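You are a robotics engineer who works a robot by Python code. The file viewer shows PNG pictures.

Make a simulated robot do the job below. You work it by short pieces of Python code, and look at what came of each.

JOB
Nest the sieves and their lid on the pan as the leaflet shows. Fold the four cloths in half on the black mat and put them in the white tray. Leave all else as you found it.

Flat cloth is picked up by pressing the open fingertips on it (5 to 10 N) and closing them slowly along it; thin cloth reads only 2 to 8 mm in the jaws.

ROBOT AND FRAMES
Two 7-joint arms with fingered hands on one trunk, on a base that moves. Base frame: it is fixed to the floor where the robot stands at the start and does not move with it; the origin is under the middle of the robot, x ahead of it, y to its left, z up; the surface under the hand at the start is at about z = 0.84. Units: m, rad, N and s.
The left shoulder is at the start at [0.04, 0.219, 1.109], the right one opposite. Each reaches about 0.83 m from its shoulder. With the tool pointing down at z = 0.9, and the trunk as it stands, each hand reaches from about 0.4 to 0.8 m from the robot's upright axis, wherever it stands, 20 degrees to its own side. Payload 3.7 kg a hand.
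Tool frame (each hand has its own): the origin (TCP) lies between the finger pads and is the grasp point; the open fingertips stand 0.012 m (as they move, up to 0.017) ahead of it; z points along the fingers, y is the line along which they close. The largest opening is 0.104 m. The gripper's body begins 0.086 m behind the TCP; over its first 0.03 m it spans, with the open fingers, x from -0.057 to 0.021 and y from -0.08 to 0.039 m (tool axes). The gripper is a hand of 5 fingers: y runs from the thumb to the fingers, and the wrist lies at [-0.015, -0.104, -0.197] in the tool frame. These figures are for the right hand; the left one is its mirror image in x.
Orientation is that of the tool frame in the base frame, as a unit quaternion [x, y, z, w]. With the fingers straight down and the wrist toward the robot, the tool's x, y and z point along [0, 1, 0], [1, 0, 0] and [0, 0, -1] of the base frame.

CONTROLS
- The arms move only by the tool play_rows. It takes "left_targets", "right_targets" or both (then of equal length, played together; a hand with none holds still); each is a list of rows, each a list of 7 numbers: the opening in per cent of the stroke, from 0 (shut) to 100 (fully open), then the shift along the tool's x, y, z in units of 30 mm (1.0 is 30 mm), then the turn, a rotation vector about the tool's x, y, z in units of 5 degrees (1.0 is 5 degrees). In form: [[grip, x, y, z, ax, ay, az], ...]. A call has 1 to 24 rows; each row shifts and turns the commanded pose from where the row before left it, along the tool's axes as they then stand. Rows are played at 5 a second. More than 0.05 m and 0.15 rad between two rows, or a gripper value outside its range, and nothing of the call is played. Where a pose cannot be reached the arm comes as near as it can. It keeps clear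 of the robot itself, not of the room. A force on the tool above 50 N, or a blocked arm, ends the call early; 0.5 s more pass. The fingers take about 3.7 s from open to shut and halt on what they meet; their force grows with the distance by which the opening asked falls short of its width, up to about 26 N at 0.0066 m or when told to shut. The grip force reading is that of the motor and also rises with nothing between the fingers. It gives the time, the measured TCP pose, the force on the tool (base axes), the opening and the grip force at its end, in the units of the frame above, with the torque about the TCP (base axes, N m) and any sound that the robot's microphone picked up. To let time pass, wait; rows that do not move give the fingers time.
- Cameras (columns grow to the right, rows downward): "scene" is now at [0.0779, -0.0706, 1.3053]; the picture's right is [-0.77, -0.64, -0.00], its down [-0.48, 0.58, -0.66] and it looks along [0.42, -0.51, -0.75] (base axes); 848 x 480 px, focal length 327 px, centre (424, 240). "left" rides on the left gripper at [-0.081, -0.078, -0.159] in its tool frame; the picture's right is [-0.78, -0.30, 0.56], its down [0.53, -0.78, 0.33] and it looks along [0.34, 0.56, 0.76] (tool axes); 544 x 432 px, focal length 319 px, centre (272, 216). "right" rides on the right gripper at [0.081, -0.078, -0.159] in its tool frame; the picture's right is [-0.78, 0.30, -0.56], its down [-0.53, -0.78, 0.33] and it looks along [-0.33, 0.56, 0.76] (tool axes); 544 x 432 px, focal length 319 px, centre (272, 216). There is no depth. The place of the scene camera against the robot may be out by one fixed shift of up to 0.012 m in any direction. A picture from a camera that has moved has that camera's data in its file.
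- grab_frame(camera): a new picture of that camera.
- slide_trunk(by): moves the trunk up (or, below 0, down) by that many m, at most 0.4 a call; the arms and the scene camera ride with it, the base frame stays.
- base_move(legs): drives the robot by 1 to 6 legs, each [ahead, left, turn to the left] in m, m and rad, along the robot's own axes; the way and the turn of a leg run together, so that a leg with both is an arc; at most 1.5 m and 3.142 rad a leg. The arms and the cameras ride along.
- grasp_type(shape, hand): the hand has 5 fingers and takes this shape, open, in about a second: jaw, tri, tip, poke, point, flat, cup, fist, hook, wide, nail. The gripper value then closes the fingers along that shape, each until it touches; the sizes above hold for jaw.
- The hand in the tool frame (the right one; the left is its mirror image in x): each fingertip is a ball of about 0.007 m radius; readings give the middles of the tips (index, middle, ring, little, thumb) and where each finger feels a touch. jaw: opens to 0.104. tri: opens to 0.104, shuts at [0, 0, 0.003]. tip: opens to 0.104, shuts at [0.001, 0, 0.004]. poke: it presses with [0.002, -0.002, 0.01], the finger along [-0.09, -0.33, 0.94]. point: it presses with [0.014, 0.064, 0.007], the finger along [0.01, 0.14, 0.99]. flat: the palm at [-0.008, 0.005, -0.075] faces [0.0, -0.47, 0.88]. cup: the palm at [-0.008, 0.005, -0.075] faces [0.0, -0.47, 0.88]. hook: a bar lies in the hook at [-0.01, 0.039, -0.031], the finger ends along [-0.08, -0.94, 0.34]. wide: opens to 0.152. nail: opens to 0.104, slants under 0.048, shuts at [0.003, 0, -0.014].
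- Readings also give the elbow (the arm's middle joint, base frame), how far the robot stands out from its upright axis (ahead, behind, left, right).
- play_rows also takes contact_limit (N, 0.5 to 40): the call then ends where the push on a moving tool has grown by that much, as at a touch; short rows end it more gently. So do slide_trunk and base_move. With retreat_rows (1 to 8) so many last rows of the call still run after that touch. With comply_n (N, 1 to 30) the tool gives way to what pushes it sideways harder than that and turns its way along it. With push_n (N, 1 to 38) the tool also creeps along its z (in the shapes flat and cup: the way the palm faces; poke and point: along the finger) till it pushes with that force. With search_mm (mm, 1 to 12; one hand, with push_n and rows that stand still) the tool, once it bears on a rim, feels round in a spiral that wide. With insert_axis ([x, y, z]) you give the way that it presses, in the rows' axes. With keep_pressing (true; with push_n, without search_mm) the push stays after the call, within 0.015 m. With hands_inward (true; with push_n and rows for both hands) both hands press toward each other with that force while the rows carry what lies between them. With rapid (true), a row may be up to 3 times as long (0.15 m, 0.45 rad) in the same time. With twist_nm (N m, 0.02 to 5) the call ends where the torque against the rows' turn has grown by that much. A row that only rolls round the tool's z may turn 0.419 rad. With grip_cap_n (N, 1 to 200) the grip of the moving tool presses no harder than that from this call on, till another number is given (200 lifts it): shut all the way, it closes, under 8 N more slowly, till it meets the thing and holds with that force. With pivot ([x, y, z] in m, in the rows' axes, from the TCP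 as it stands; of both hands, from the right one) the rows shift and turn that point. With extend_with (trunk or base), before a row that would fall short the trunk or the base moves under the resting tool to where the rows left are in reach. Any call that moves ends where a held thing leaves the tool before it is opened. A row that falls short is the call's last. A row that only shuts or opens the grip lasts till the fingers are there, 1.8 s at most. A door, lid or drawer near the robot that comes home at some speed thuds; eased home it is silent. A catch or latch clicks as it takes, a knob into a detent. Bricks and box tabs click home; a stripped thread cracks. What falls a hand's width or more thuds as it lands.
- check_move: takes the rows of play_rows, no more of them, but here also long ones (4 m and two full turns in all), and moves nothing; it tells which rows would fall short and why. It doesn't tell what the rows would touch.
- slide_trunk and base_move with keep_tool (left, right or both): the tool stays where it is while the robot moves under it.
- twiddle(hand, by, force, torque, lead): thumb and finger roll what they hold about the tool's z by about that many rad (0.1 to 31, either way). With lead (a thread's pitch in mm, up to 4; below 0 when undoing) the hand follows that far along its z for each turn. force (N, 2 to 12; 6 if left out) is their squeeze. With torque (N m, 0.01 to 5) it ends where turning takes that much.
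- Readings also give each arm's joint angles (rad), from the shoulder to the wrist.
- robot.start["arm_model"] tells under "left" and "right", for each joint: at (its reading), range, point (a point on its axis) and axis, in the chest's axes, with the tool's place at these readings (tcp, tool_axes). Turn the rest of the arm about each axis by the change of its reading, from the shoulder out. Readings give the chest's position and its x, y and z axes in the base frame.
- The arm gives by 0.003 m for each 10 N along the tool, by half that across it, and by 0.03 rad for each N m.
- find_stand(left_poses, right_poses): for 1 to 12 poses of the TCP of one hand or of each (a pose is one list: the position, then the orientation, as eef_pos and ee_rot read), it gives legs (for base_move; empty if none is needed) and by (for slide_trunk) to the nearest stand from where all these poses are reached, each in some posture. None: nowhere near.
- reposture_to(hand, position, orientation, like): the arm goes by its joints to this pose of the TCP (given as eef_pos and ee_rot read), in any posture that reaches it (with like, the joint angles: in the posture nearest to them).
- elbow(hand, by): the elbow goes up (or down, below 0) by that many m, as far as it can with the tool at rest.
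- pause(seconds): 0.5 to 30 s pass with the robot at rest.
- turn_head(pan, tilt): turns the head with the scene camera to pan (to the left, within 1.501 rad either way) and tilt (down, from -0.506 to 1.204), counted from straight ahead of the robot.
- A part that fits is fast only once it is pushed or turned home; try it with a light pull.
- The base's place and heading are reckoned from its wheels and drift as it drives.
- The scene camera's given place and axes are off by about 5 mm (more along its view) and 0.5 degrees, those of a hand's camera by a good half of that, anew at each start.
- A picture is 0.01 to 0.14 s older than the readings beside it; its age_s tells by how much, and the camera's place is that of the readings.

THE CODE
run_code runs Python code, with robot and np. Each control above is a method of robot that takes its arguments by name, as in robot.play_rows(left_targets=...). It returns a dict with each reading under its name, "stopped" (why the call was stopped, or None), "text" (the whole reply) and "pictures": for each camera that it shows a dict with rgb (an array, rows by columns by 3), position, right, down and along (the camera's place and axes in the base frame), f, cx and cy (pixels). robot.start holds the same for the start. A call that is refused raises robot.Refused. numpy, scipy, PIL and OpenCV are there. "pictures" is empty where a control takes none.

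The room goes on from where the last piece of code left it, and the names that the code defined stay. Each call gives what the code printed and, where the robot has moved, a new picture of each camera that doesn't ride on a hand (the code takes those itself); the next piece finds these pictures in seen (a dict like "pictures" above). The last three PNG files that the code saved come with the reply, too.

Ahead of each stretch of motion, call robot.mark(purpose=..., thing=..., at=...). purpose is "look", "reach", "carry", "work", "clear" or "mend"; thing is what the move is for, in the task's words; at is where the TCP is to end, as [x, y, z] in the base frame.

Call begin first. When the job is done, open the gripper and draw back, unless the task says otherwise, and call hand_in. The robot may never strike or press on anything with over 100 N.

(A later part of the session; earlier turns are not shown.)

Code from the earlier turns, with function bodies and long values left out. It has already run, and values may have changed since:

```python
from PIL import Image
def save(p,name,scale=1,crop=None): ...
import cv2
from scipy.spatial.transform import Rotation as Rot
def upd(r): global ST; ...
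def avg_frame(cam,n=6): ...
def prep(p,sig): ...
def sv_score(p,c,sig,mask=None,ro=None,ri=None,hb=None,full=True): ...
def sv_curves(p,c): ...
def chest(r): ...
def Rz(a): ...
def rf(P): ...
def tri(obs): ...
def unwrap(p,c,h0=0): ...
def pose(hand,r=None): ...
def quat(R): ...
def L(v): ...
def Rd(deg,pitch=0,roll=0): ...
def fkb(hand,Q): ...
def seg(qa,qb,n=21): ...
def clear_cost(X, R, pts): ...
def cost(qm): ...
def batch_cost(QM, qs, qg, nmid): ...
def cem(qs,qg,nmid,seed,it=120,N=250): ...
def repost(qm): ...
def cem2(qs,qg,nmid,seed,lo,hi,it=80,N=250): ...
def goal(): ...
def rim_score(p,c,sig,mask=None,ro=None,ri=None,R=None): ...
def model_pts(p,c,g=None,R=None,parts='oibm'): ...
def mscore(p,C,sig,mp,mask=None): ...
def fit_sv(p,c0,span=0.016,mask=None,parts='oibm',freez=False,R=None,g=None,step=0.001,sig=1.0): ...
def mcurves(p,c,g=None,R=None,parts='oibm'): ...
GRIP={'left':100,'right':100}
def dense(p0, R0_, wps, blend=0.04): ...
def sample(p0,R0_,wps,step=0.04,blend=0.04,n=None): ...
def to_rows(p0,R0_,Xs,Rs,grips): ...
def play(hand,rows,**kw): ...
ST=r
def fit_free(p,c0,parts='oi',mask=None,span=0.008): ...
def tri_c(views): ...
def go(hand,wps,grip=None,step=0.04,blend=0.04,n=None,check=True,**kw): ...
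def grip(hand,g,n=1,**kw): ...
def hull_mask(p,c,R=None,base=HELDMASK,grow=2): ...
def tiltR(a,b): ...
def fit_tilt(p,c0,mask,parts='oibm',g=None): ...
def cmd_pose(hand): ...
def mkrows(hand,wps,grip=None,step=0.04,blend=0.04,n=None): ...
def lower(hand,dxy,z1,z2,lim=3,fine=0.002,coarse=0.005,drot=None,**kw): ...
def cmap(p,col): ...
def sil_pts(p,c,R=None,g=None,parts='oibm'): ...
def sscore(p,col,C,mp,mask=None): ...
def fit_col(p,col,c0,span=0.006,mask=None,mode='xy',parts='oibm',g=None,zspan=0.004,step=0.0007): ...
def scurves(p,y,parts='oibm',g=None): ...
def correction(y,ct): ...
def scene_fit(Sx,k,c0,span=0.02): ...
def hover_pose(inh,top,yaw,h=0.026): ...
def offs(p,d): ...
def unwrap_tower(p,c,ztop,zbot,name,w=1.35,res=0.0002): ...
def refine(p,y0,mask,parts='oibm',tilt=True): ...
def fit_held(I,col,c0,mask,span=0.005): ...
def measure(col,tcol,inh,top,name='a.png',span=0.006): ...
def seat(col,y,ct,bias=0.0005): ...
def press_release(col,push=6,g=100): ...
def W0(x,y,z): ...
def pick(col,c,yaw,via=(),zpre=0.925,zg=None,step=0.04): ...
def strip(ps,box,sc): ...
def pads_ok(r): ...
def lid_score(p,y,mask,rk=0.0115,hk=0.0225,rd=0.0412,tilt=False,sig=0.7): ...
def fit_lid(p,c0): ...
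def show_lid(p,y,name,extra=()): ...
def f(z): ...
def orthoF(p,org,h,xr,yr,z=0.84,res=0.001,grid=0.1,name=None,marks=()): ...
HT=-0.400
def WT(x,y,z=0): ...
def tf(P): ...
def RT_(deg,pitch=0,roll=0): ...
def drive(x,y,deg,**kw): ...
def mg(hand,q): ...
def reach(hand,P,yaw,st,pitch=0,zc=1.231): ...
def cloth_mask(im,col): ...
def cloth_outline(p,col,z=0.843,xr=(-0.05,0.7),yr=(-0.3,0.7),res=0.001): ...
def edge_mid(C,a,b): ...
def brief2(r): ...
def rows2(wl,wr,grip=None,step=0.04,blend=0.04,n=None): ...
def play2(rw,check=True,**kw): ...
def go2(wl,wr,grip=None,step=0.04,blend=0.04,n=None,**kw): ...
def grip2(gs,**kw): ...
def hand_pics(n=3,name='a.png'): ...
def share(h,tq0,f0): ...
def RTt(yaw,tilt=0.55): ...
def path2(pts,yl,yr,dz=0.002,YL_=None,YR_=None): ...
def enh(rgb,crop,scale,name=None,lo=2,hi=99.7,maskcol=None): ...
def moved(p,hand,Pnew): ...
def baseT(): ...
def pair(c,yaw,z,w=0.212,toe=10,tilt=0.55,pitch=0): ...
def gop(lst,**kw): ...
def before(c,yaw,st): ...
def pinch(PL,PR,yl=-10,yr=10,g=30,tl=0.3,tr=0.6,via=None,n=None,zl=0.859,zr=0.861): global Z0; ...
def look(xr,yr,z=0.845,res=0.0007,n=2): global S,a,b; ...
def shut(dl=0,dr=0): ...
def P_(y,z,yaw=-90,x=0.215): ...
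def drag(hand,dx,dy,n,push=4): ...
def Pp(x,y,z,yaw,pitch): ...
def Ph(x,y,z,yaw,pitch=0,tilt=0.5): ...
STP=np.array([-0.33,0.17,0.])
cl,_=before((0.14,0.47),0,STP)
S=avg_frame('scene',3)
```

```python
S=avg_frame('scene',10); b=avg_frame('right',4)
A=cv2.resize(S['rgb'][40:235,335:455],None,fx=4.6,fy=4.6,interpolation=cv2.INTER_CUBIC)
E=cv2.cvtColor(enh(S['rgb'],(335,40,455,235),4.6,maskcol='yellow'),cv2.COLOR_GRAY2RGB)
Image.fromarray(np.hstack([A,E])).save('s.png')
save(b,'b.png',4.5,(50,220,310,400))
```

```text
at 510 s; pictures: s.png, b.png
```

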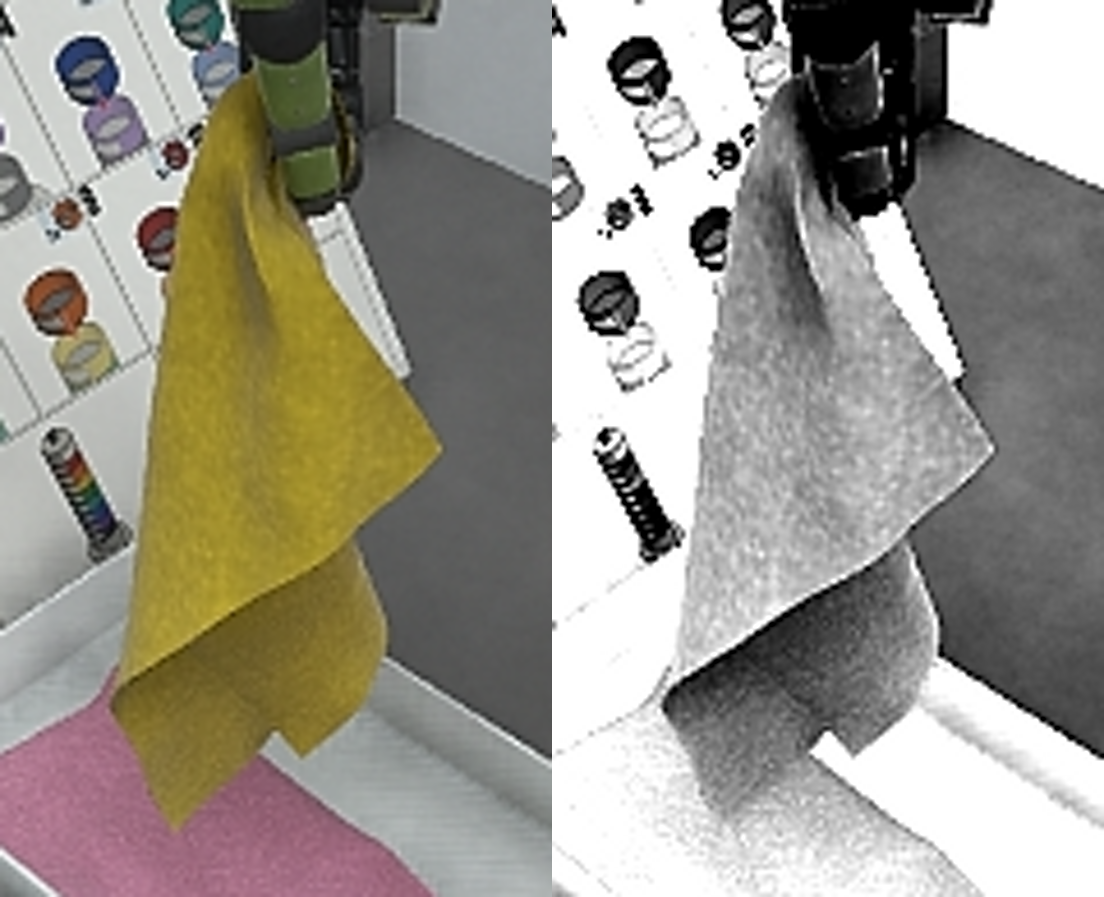

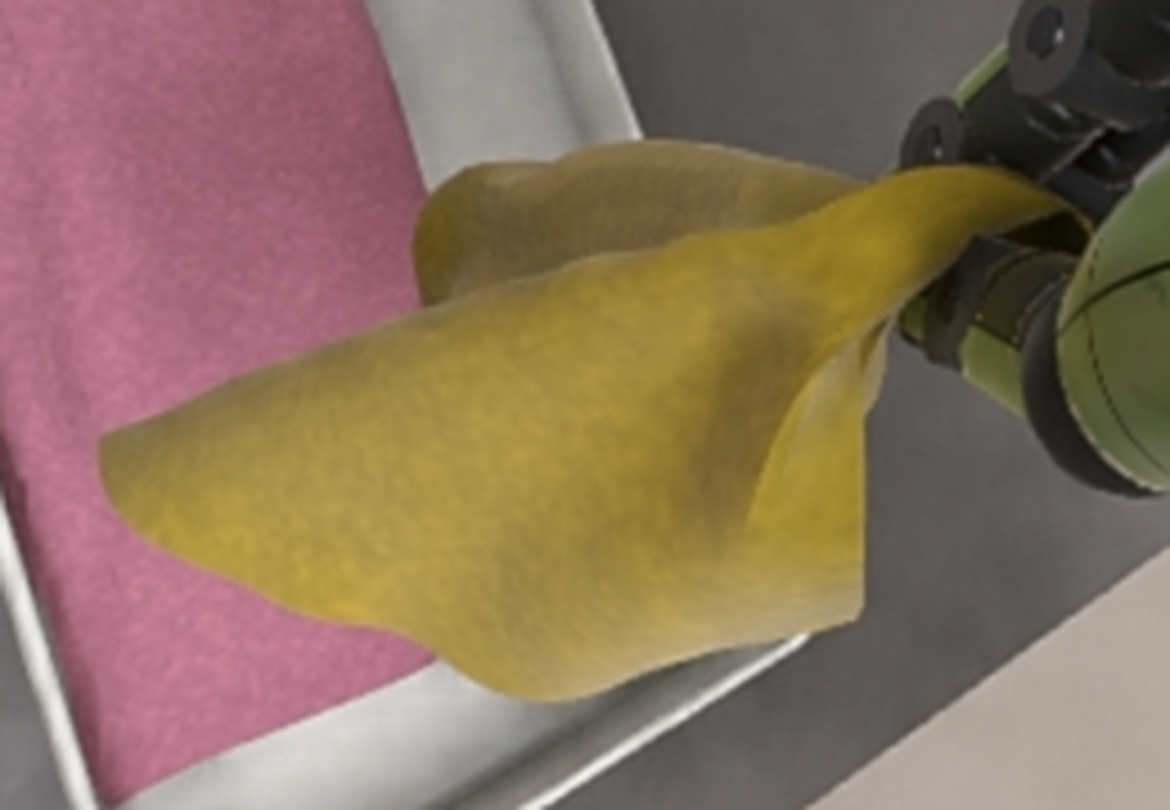

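```python
ST2=(-0.34,0.24,0)
for P,yw in [((0.171,-0.119,1.21),-48),((0.2,-0.05,1.18),-10),((0.2,0.06,1.125),0),((0.2,0.2,1.01),0),((0.2,0.37,0.868),0)]:
    print(P,yw,round(float(reach('right',P,yw,ST2)[0]),2))
for f in (0.25,0.5,0.75):
    st=np.array(baseT())*(1-f)+np.array(ST2)*f; print(f,round(float(reach('right',(0.171,-0.119,1.21),-48,st)[0]),2))
```

```text
(0.171, -0.119, 1.21) -48 0.25
(0.2, -0.05, 1.18) -10 0.53
(0.2, 0.06, 1.125) 0 0.61
(0.2, 0.2, 1.01) 0 0.6
(0.2, 0.37, 0.868) 0 0.26
0.25 0.48
0.5 0.42
0.75 0.34
at 510 s; pictures: none, as the robot has not moved
```

```python
robot.mark(purpose='mend',thing='yellow cloth',at=L(WT(0.2,0.37,0.868)))
r=drive(*ST2,keep_tool='right'); brief2(r)
a,b=hand_pics(2,'a.png')
```

```text
leg [-0.13  -0.056  0.842]
t 517.2 None at [-0.339  0.237  0.   ] -0.2
t 517.2 stop None
   left T-pos [0.1313 0.5372 1.0299] F [0.5, 0.3, 0.6] open 0.0406 ff 0.1 touch None
   right T-pos [ 0.1736 -0.1215  1.2096] F [-0.6, 0.8, 0.7] open 0.0 ff 26.5 touch None
at 518 s; pictures: scene, a.png
```

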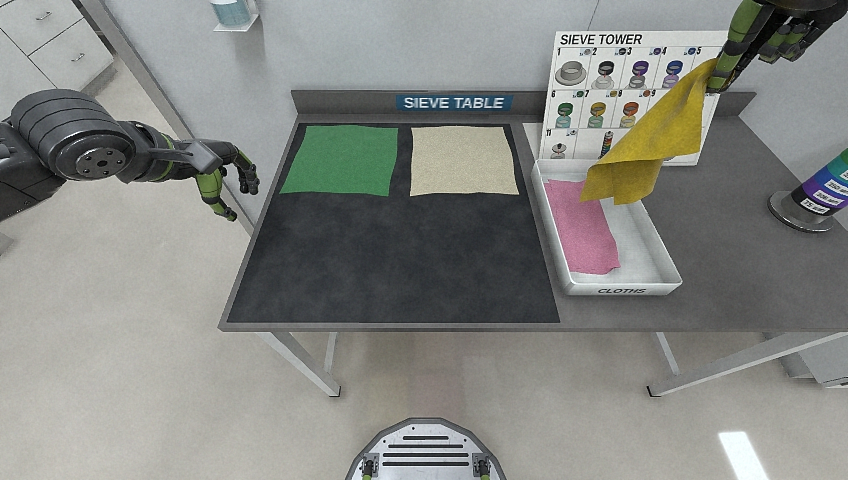

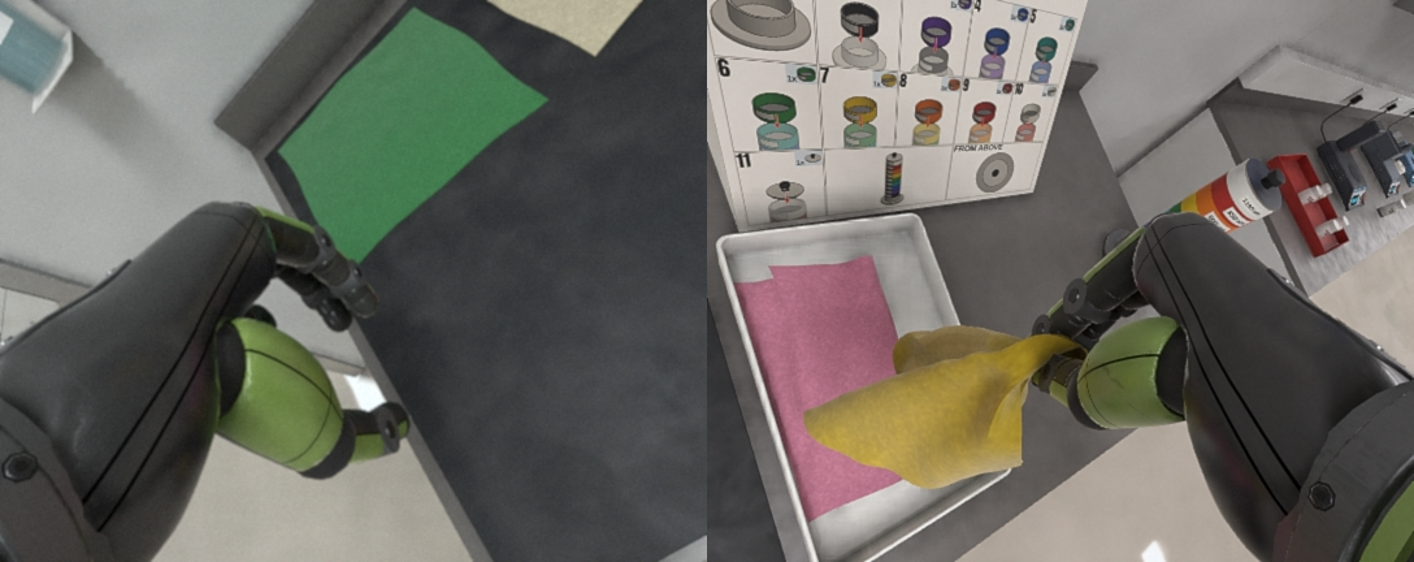

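```python
wr=[Ph(0.195,-0.06,1.195,0),Ph(0.2,0.05,1.135,15),Ph(0.2,0.2,1.015,15)]
wl=[Ph(0.15,0.57,1.03,-10),Ph(0.16,0.60,1.03,-10),Ph(0.17,0.62,1.03,-10)]
r=go2(wl,wr,grip=dict(left=40,right=0),n=17,blend=0.05)
a,b=hand_pics(2,'a.png'); S=avg_frame('scene',3); save(S,'s.png',4,(370,120,640,330))
```

```text
t 522.7 stop None
   left T-pos [0.1697 0.6202 1.0295] F [0.8, 0.3, 0.8] open 0.0406 ff 0.0 touch None
   right T-pos [0.1999 0.2    1.0161] F [-0.6, 0.8, 0.7] open 0.0 ff 26.3 touch None
at 523 s; pictures: scene, a.png, s.png
```

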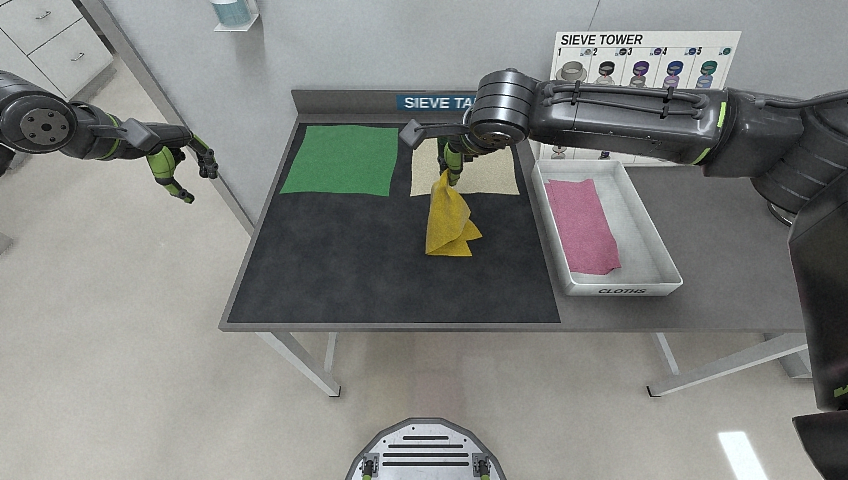

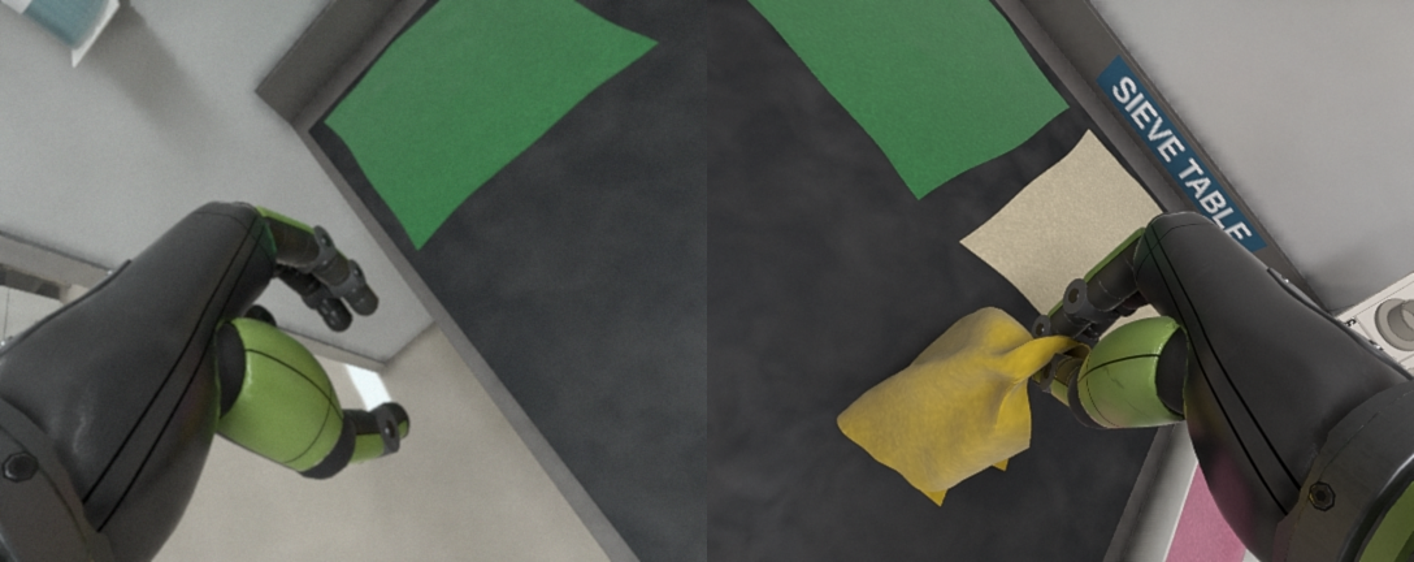

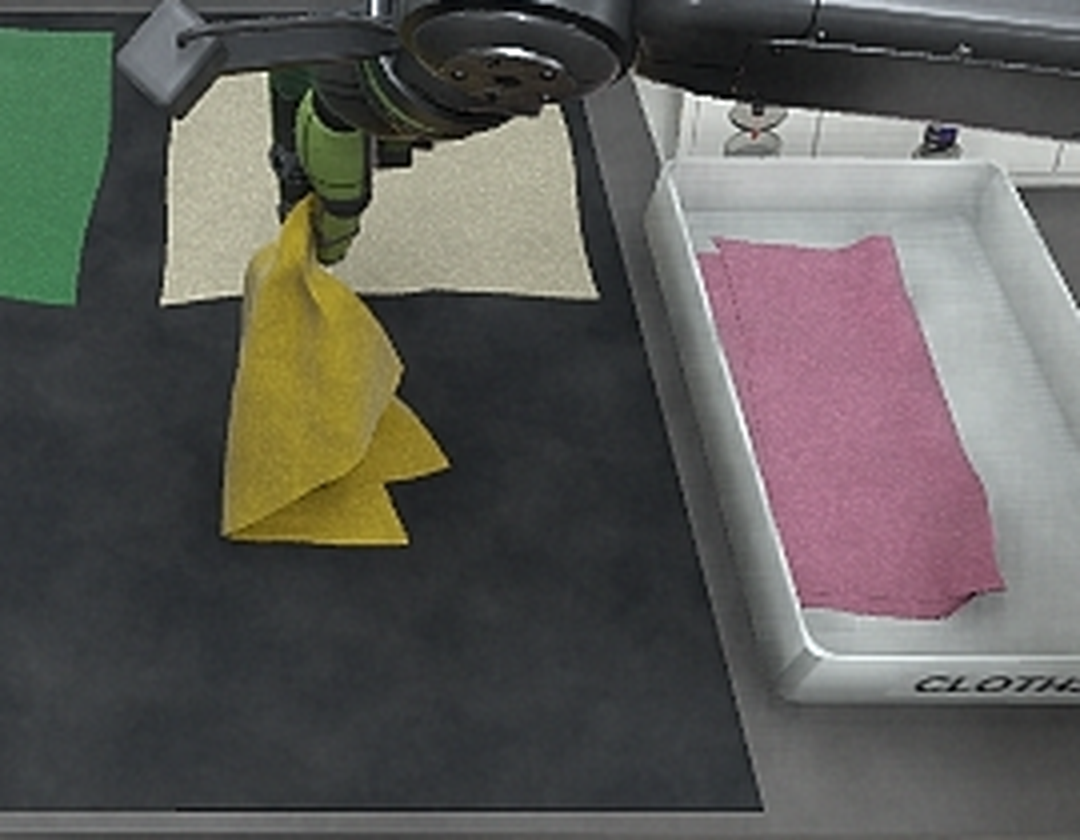

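```python
print(baseT())
```

```text
[-0.33857113  0.23705373 -0.17188734]
at 523 s; pictures: none, as the robot has not moved
```

```python
a,b=hand_pics(2,'a.png'); S=avg_frame('scene',3); save(S,'s.png',2)
for h in ('left','right'): print(h,tf(pose(h)[0]).round(3),ST[h+'_opening'],ST[h+'_finger_force'], np.round(ST[h+'_fingertips'],4))
```

```text
left [0.17 0.62 1.03] 0.0406 0.0 [[-0.0087  0.0278  0.004 ]
 [ 0.0079  0.0281  0.0039]
 [ 0.0253 -0.0075 -0.0549]
 [ 0.0358 -0.0074 -0.062 ]
 [-0.0003 -0.0294  0.0037]]
right [0.2   0.2   1.016] 0.0 26.3 [[ 0.009   0.      0.0029]
 [-0.0089  0.0041  0.0035]
 [-0.0258 -0.0032 -0.0662]
 [-0.0372 -0.006  -0.0712]
 [-0.0018 -0.0025  0.0022]]
at 523 s; pictures: a.png, s.png
```

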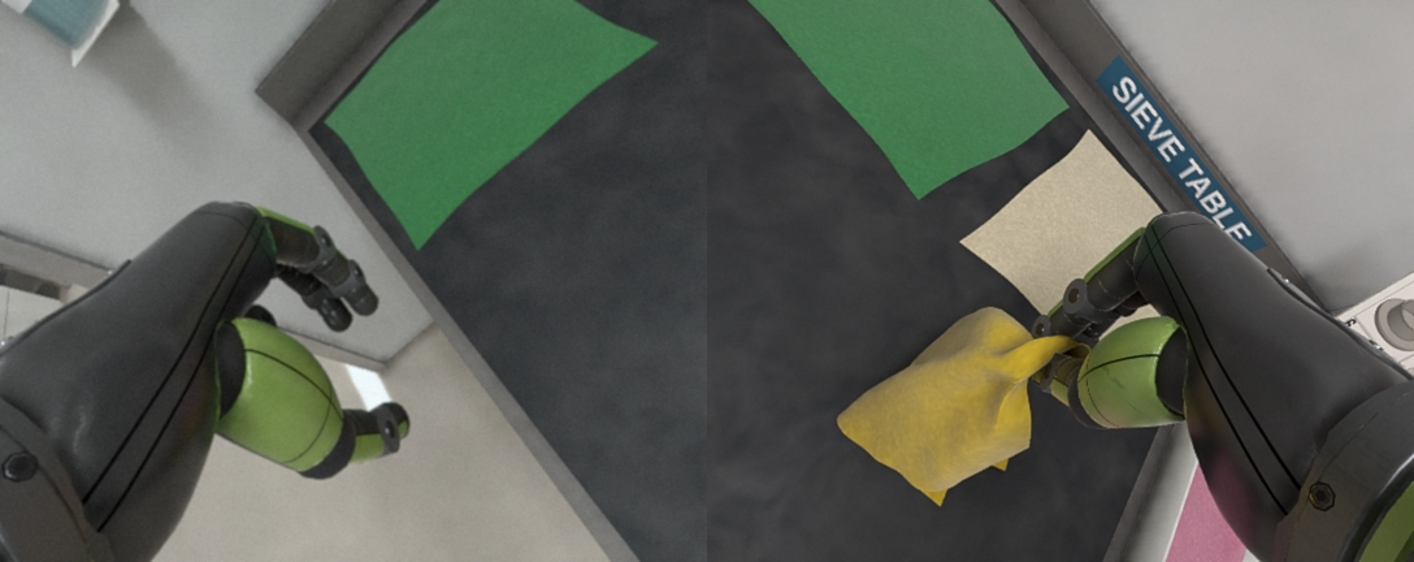

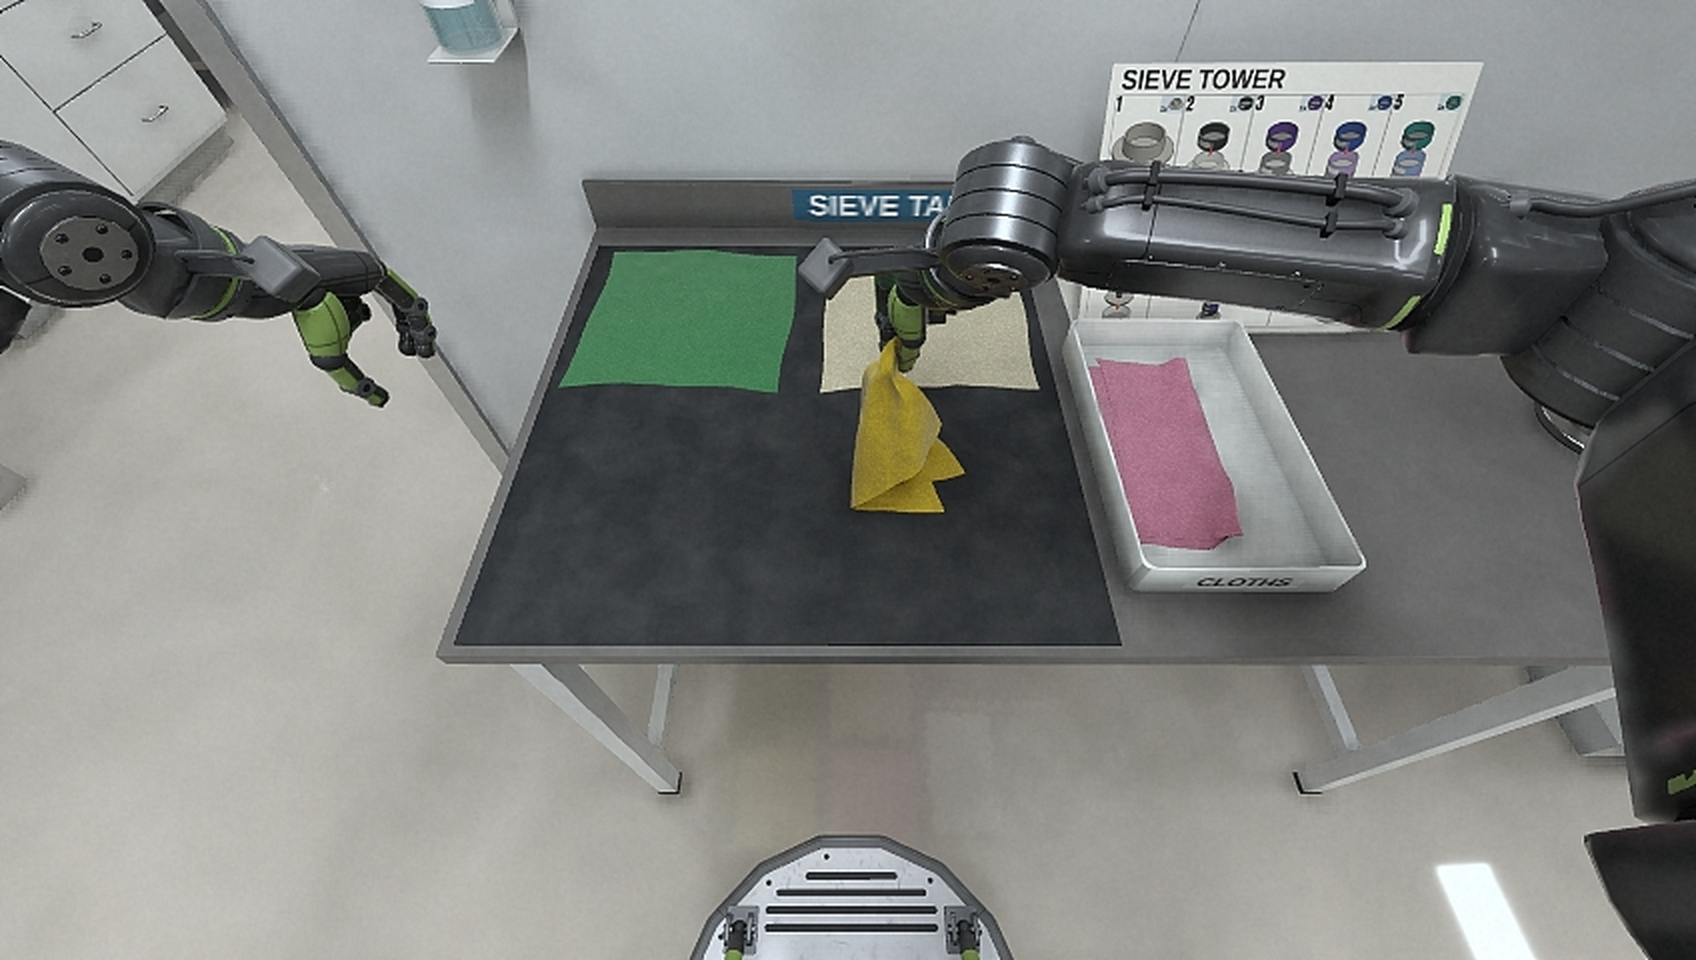

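```python
save(S,'s.png',8,(400,150,500,270)); save(b,'b.png',4,(80,200,330,410))
```

```text
at 523 s; pictures: s.png, b.png
```

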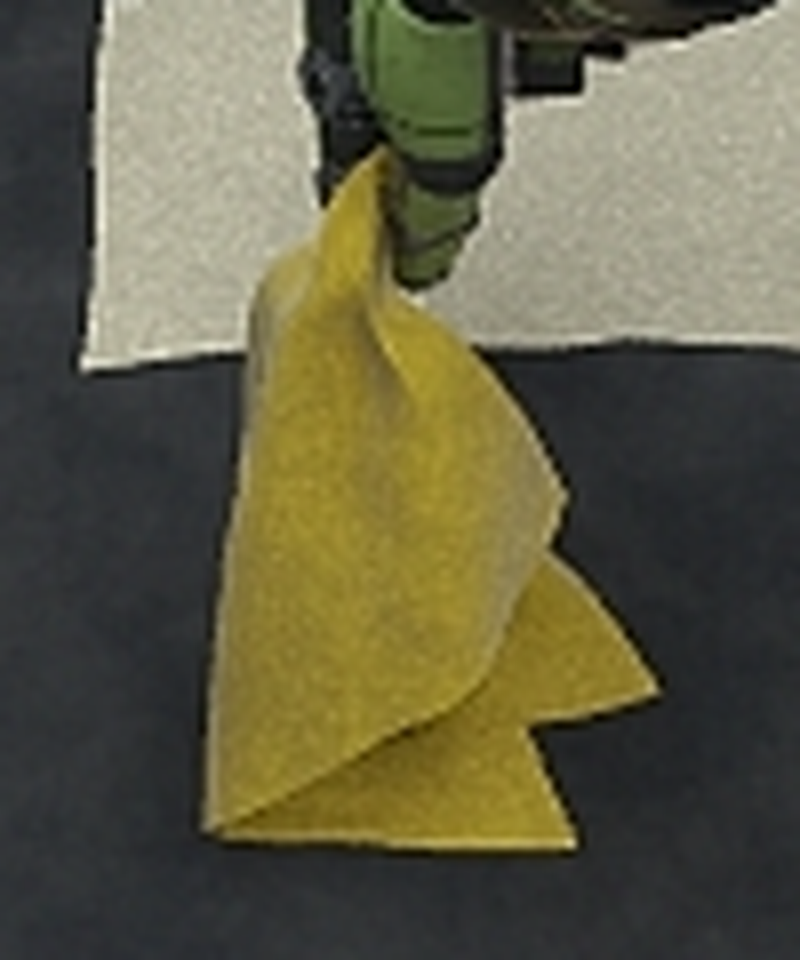

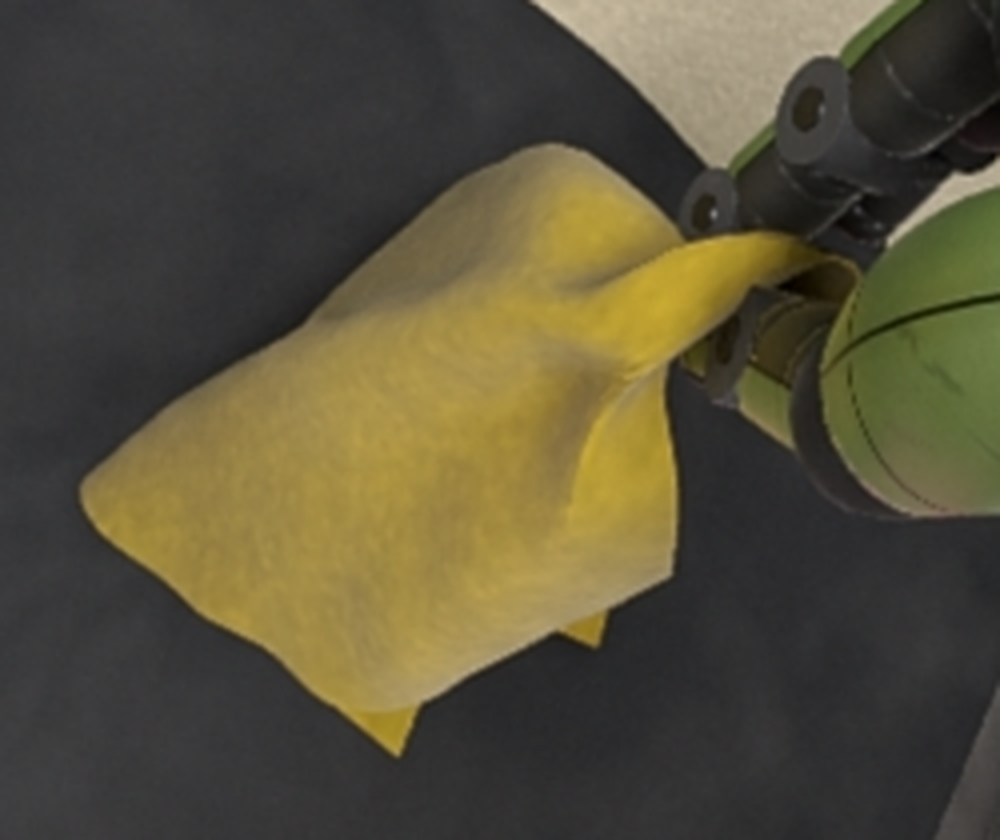

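```python
robot.mark(purpose='mend',thing='yellow cloth',at=list(map(float,WT(0.2,0.37,0.868))))
r=go('right',[Ph(0.2,0.31,0.91,15),Ph(0.2,0.37,0.868,15)],n=9,blend=0.03)
look((0.0,0.36),(0.0,0.5),res=0.0008)
save(S,'s.png',4,(250,130,560,340))
```

```text
t 525.1 stop None | pos [0.446, 0.1999, 0.8688] F [-0.8, 0.9, 0.9] T [-0.15, -0.04, -0.12] open 0.0 ff 26.1
at 525 s; pictures: scene, a.png, o.png, s.png
```

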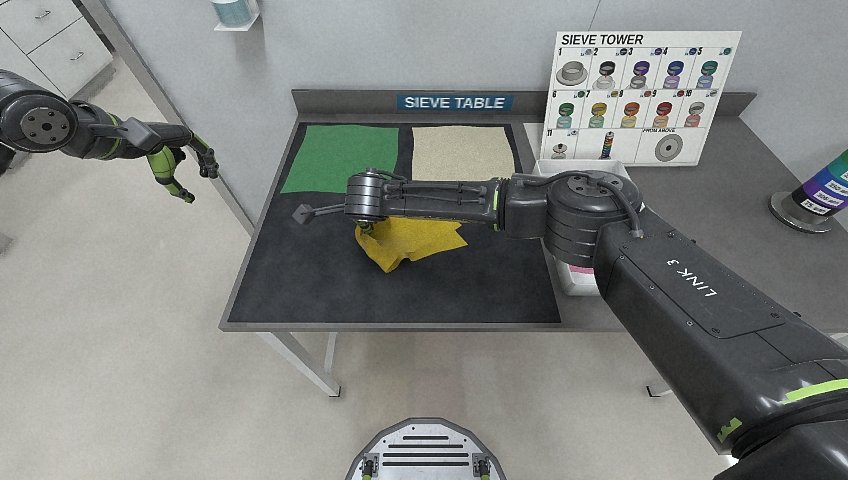

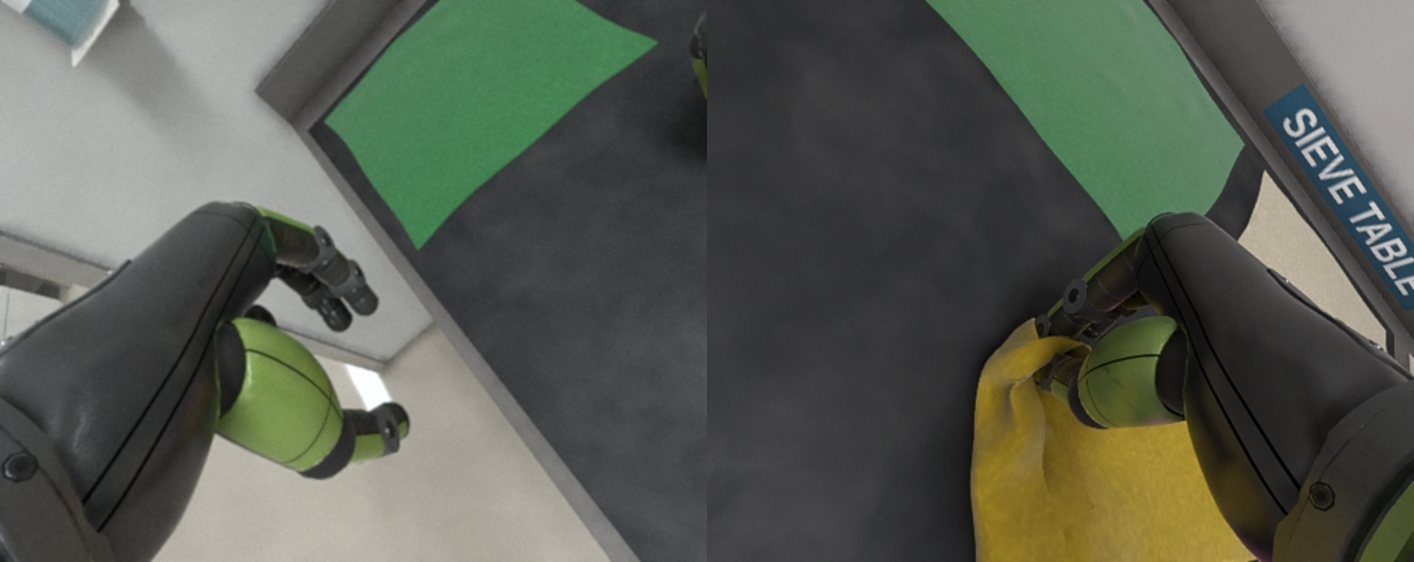

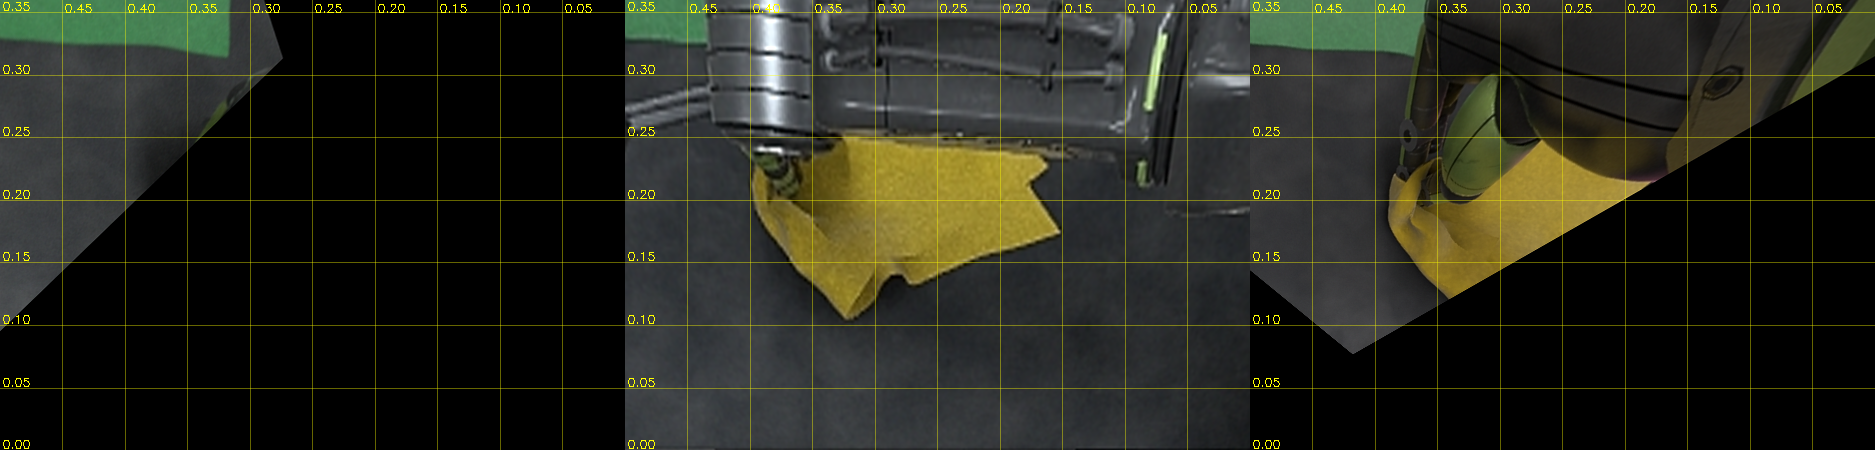

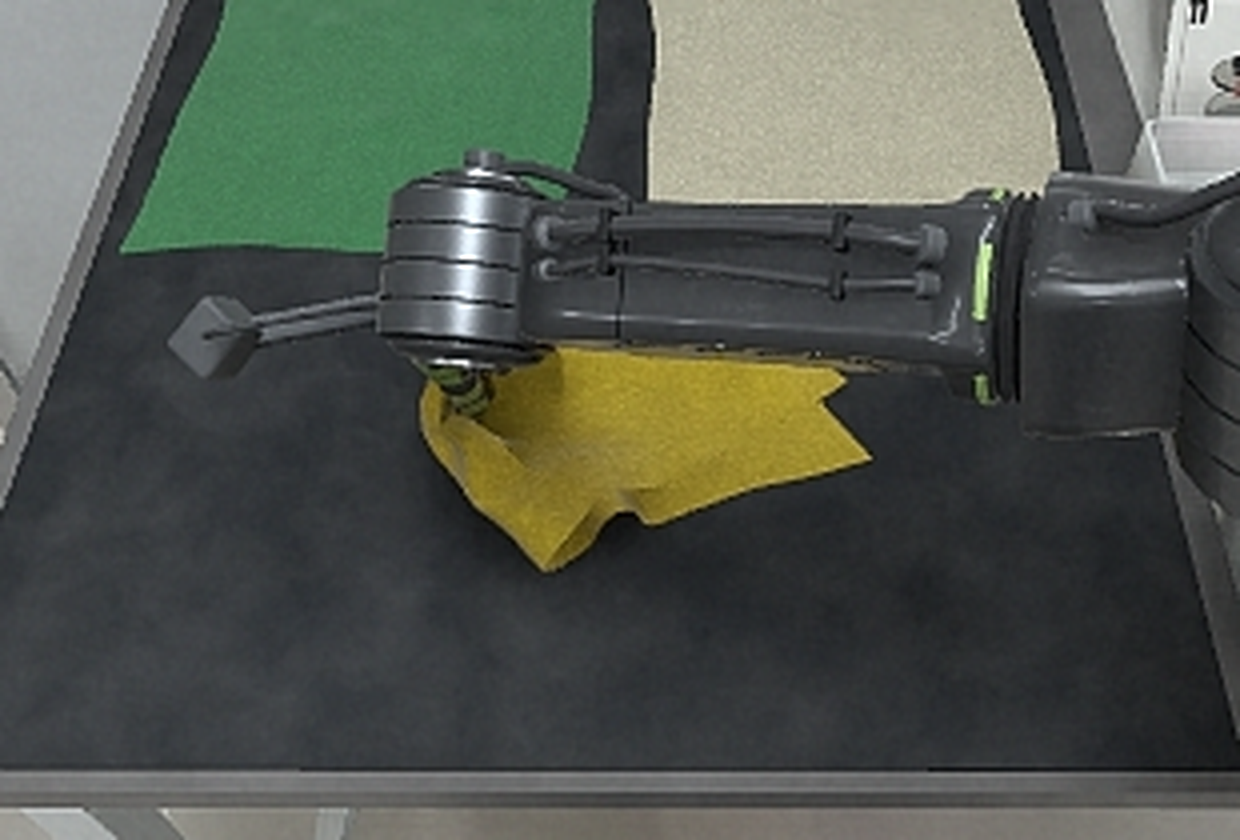

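```python
robot.mark(purpose='clear',thing='yellow cloth',at=list(map(float,WT(0.17,0.10,1.02))))
r=upd(robot.play_rows(right_targets=[[25,0,0,0,0,0,0]])); GRIP['right']=25
r=go('right',[Ph(0.2,0.37,0.95,15),Ph(0.19,0.28,1.01,15),Ph(0.17,0.08,1.02,15)],grip=40,n=12,blend=0.04)
look((0.0,0.36),(0.0,0.5),res=0.0008)
save(S,'s.png',6,(320,170,510,300))
```

```text
t 529.3 stop None | pos [0.3049, -0.0563, 1.0197] F [-0.6, 1.0, 0.5] T [-0.17, -0.03, -0.07] open 0.0415 ff 0.1
at 529 s; pictures: scene, a.png, o.png, s.png
```

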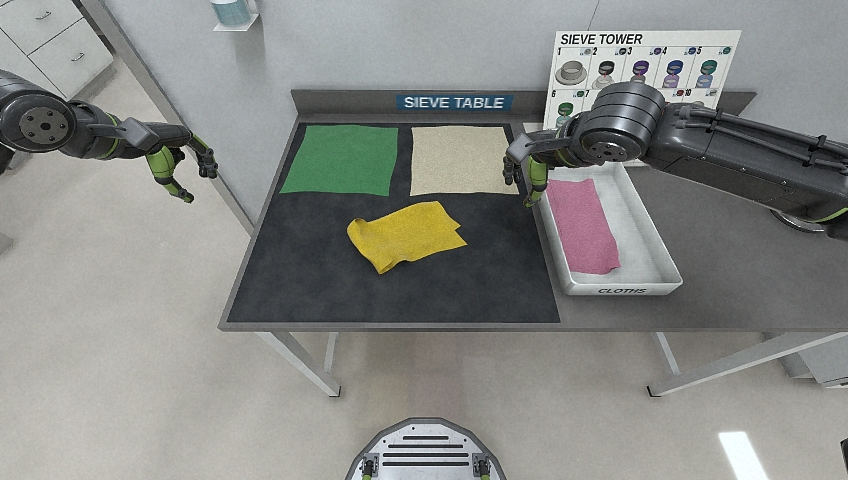

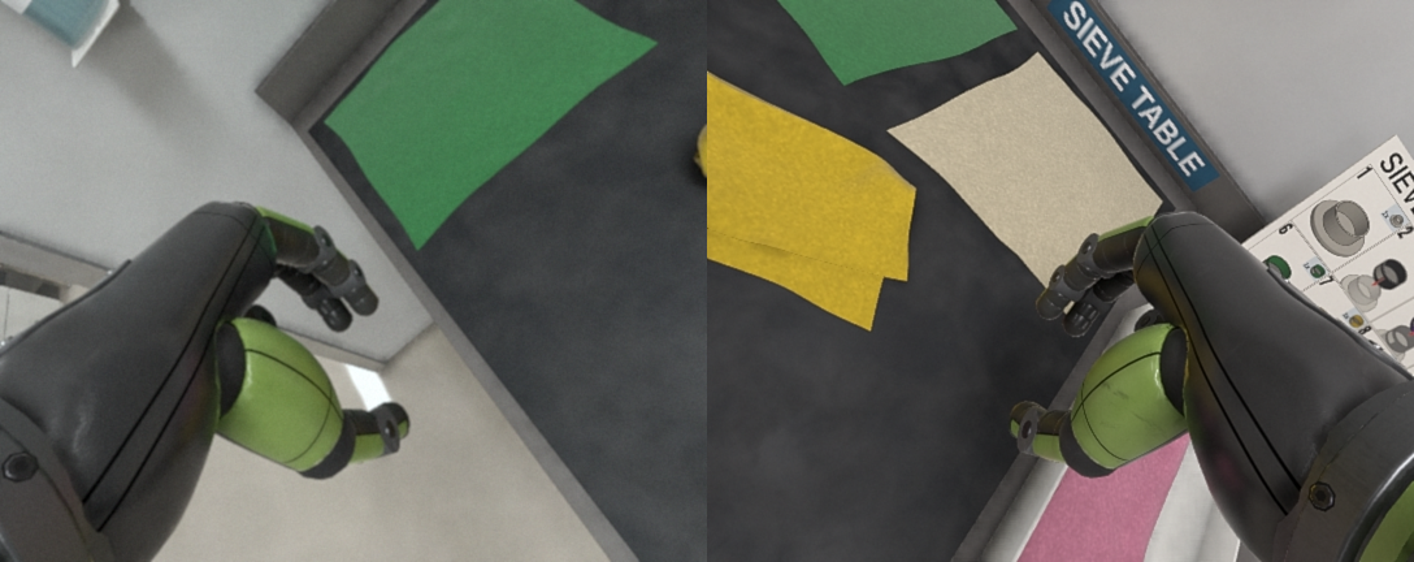

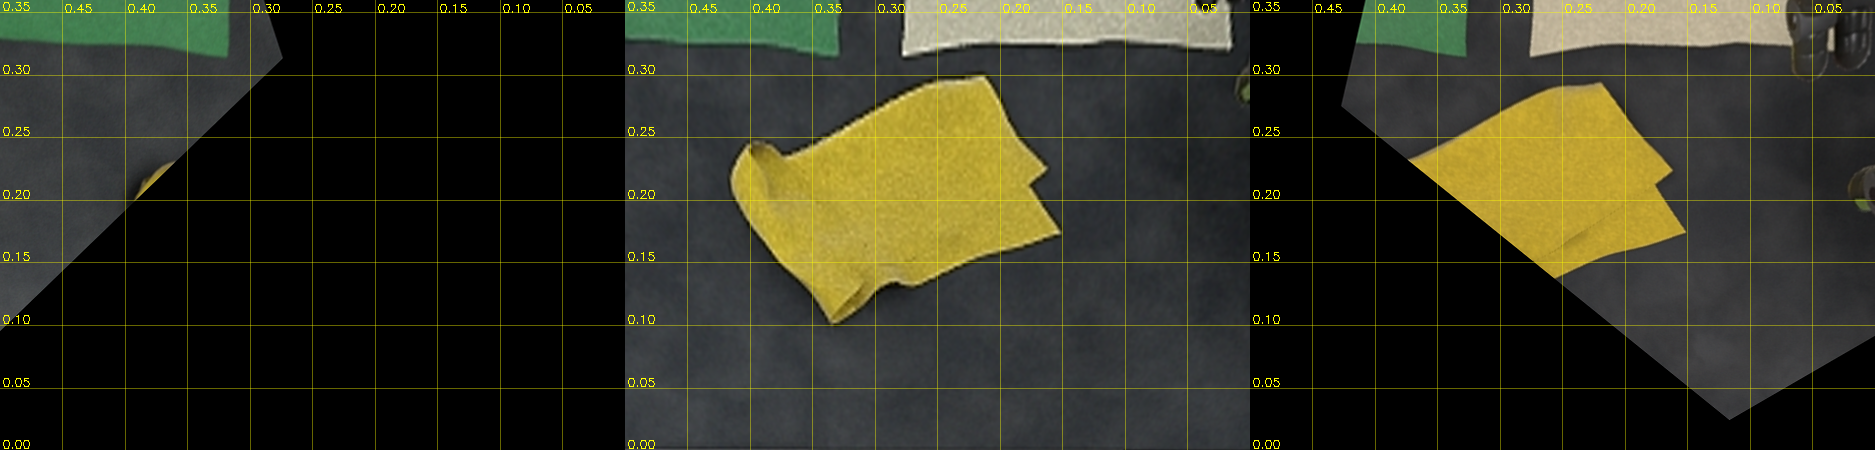

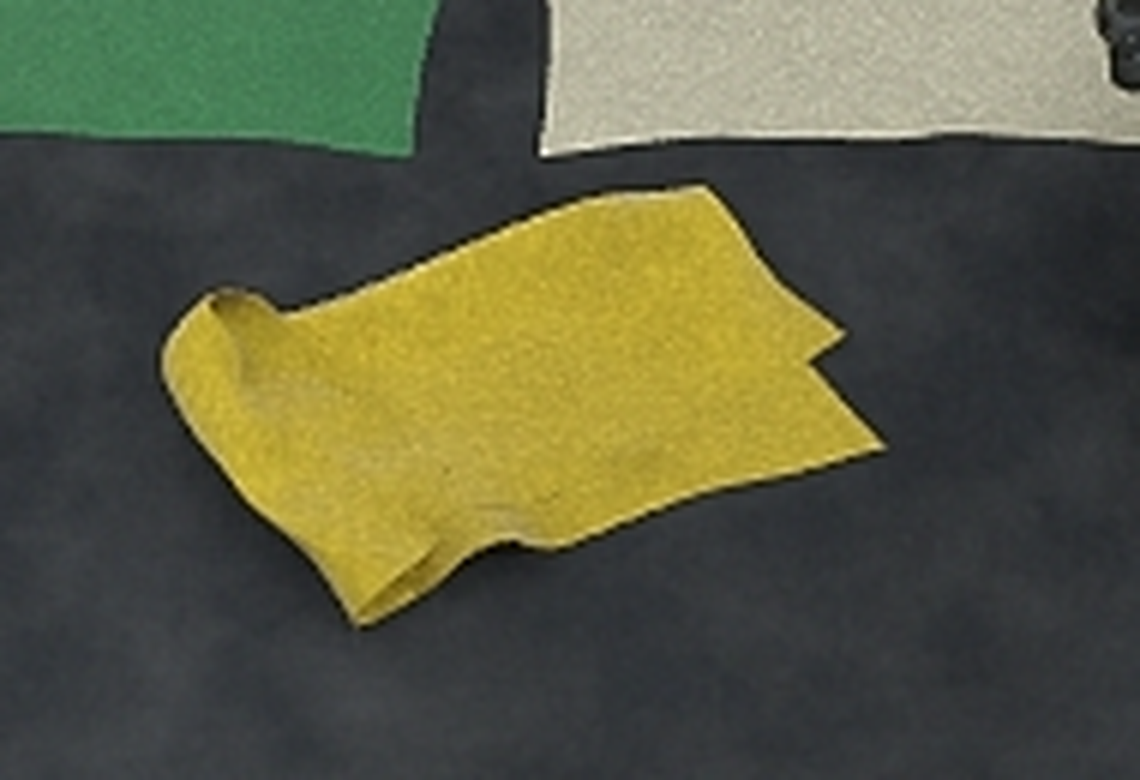

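```python
S=avg_frame('scene',10); b=avg_frame('right',6)
def en2(p,name,scale,crop,ch=0,lo=None,hi=None):
    im=np.array(Image.fromarray(p['rgb']).crop(crop)).astype(float)
    g=im[...,0]*0.5+im[...,1]*0.5
    m=(im[...,0]-im[...,2])>60
    lo=np.percentile(g[m],1) if lo is None else lo; hi=np.percentile(g[m],99.5) if hi is None else hi
    g=np.clip((g-lo)/(hi-lo),0,1)*255
    o=Image.fromarray(g.astype(np.uint8)); o=o.resize((o.width*scale,o.height*scale),Image.BICUBIC); o.save(name)
en2(S,'e.png',10,(335,190,480,285)); save(S,'s.png',10,(335,190,480,285)); en2(b,'b.png',4,(0,40,200,270))
```

```text
at 529 s; pictures: e.png, s.png, b.png
```

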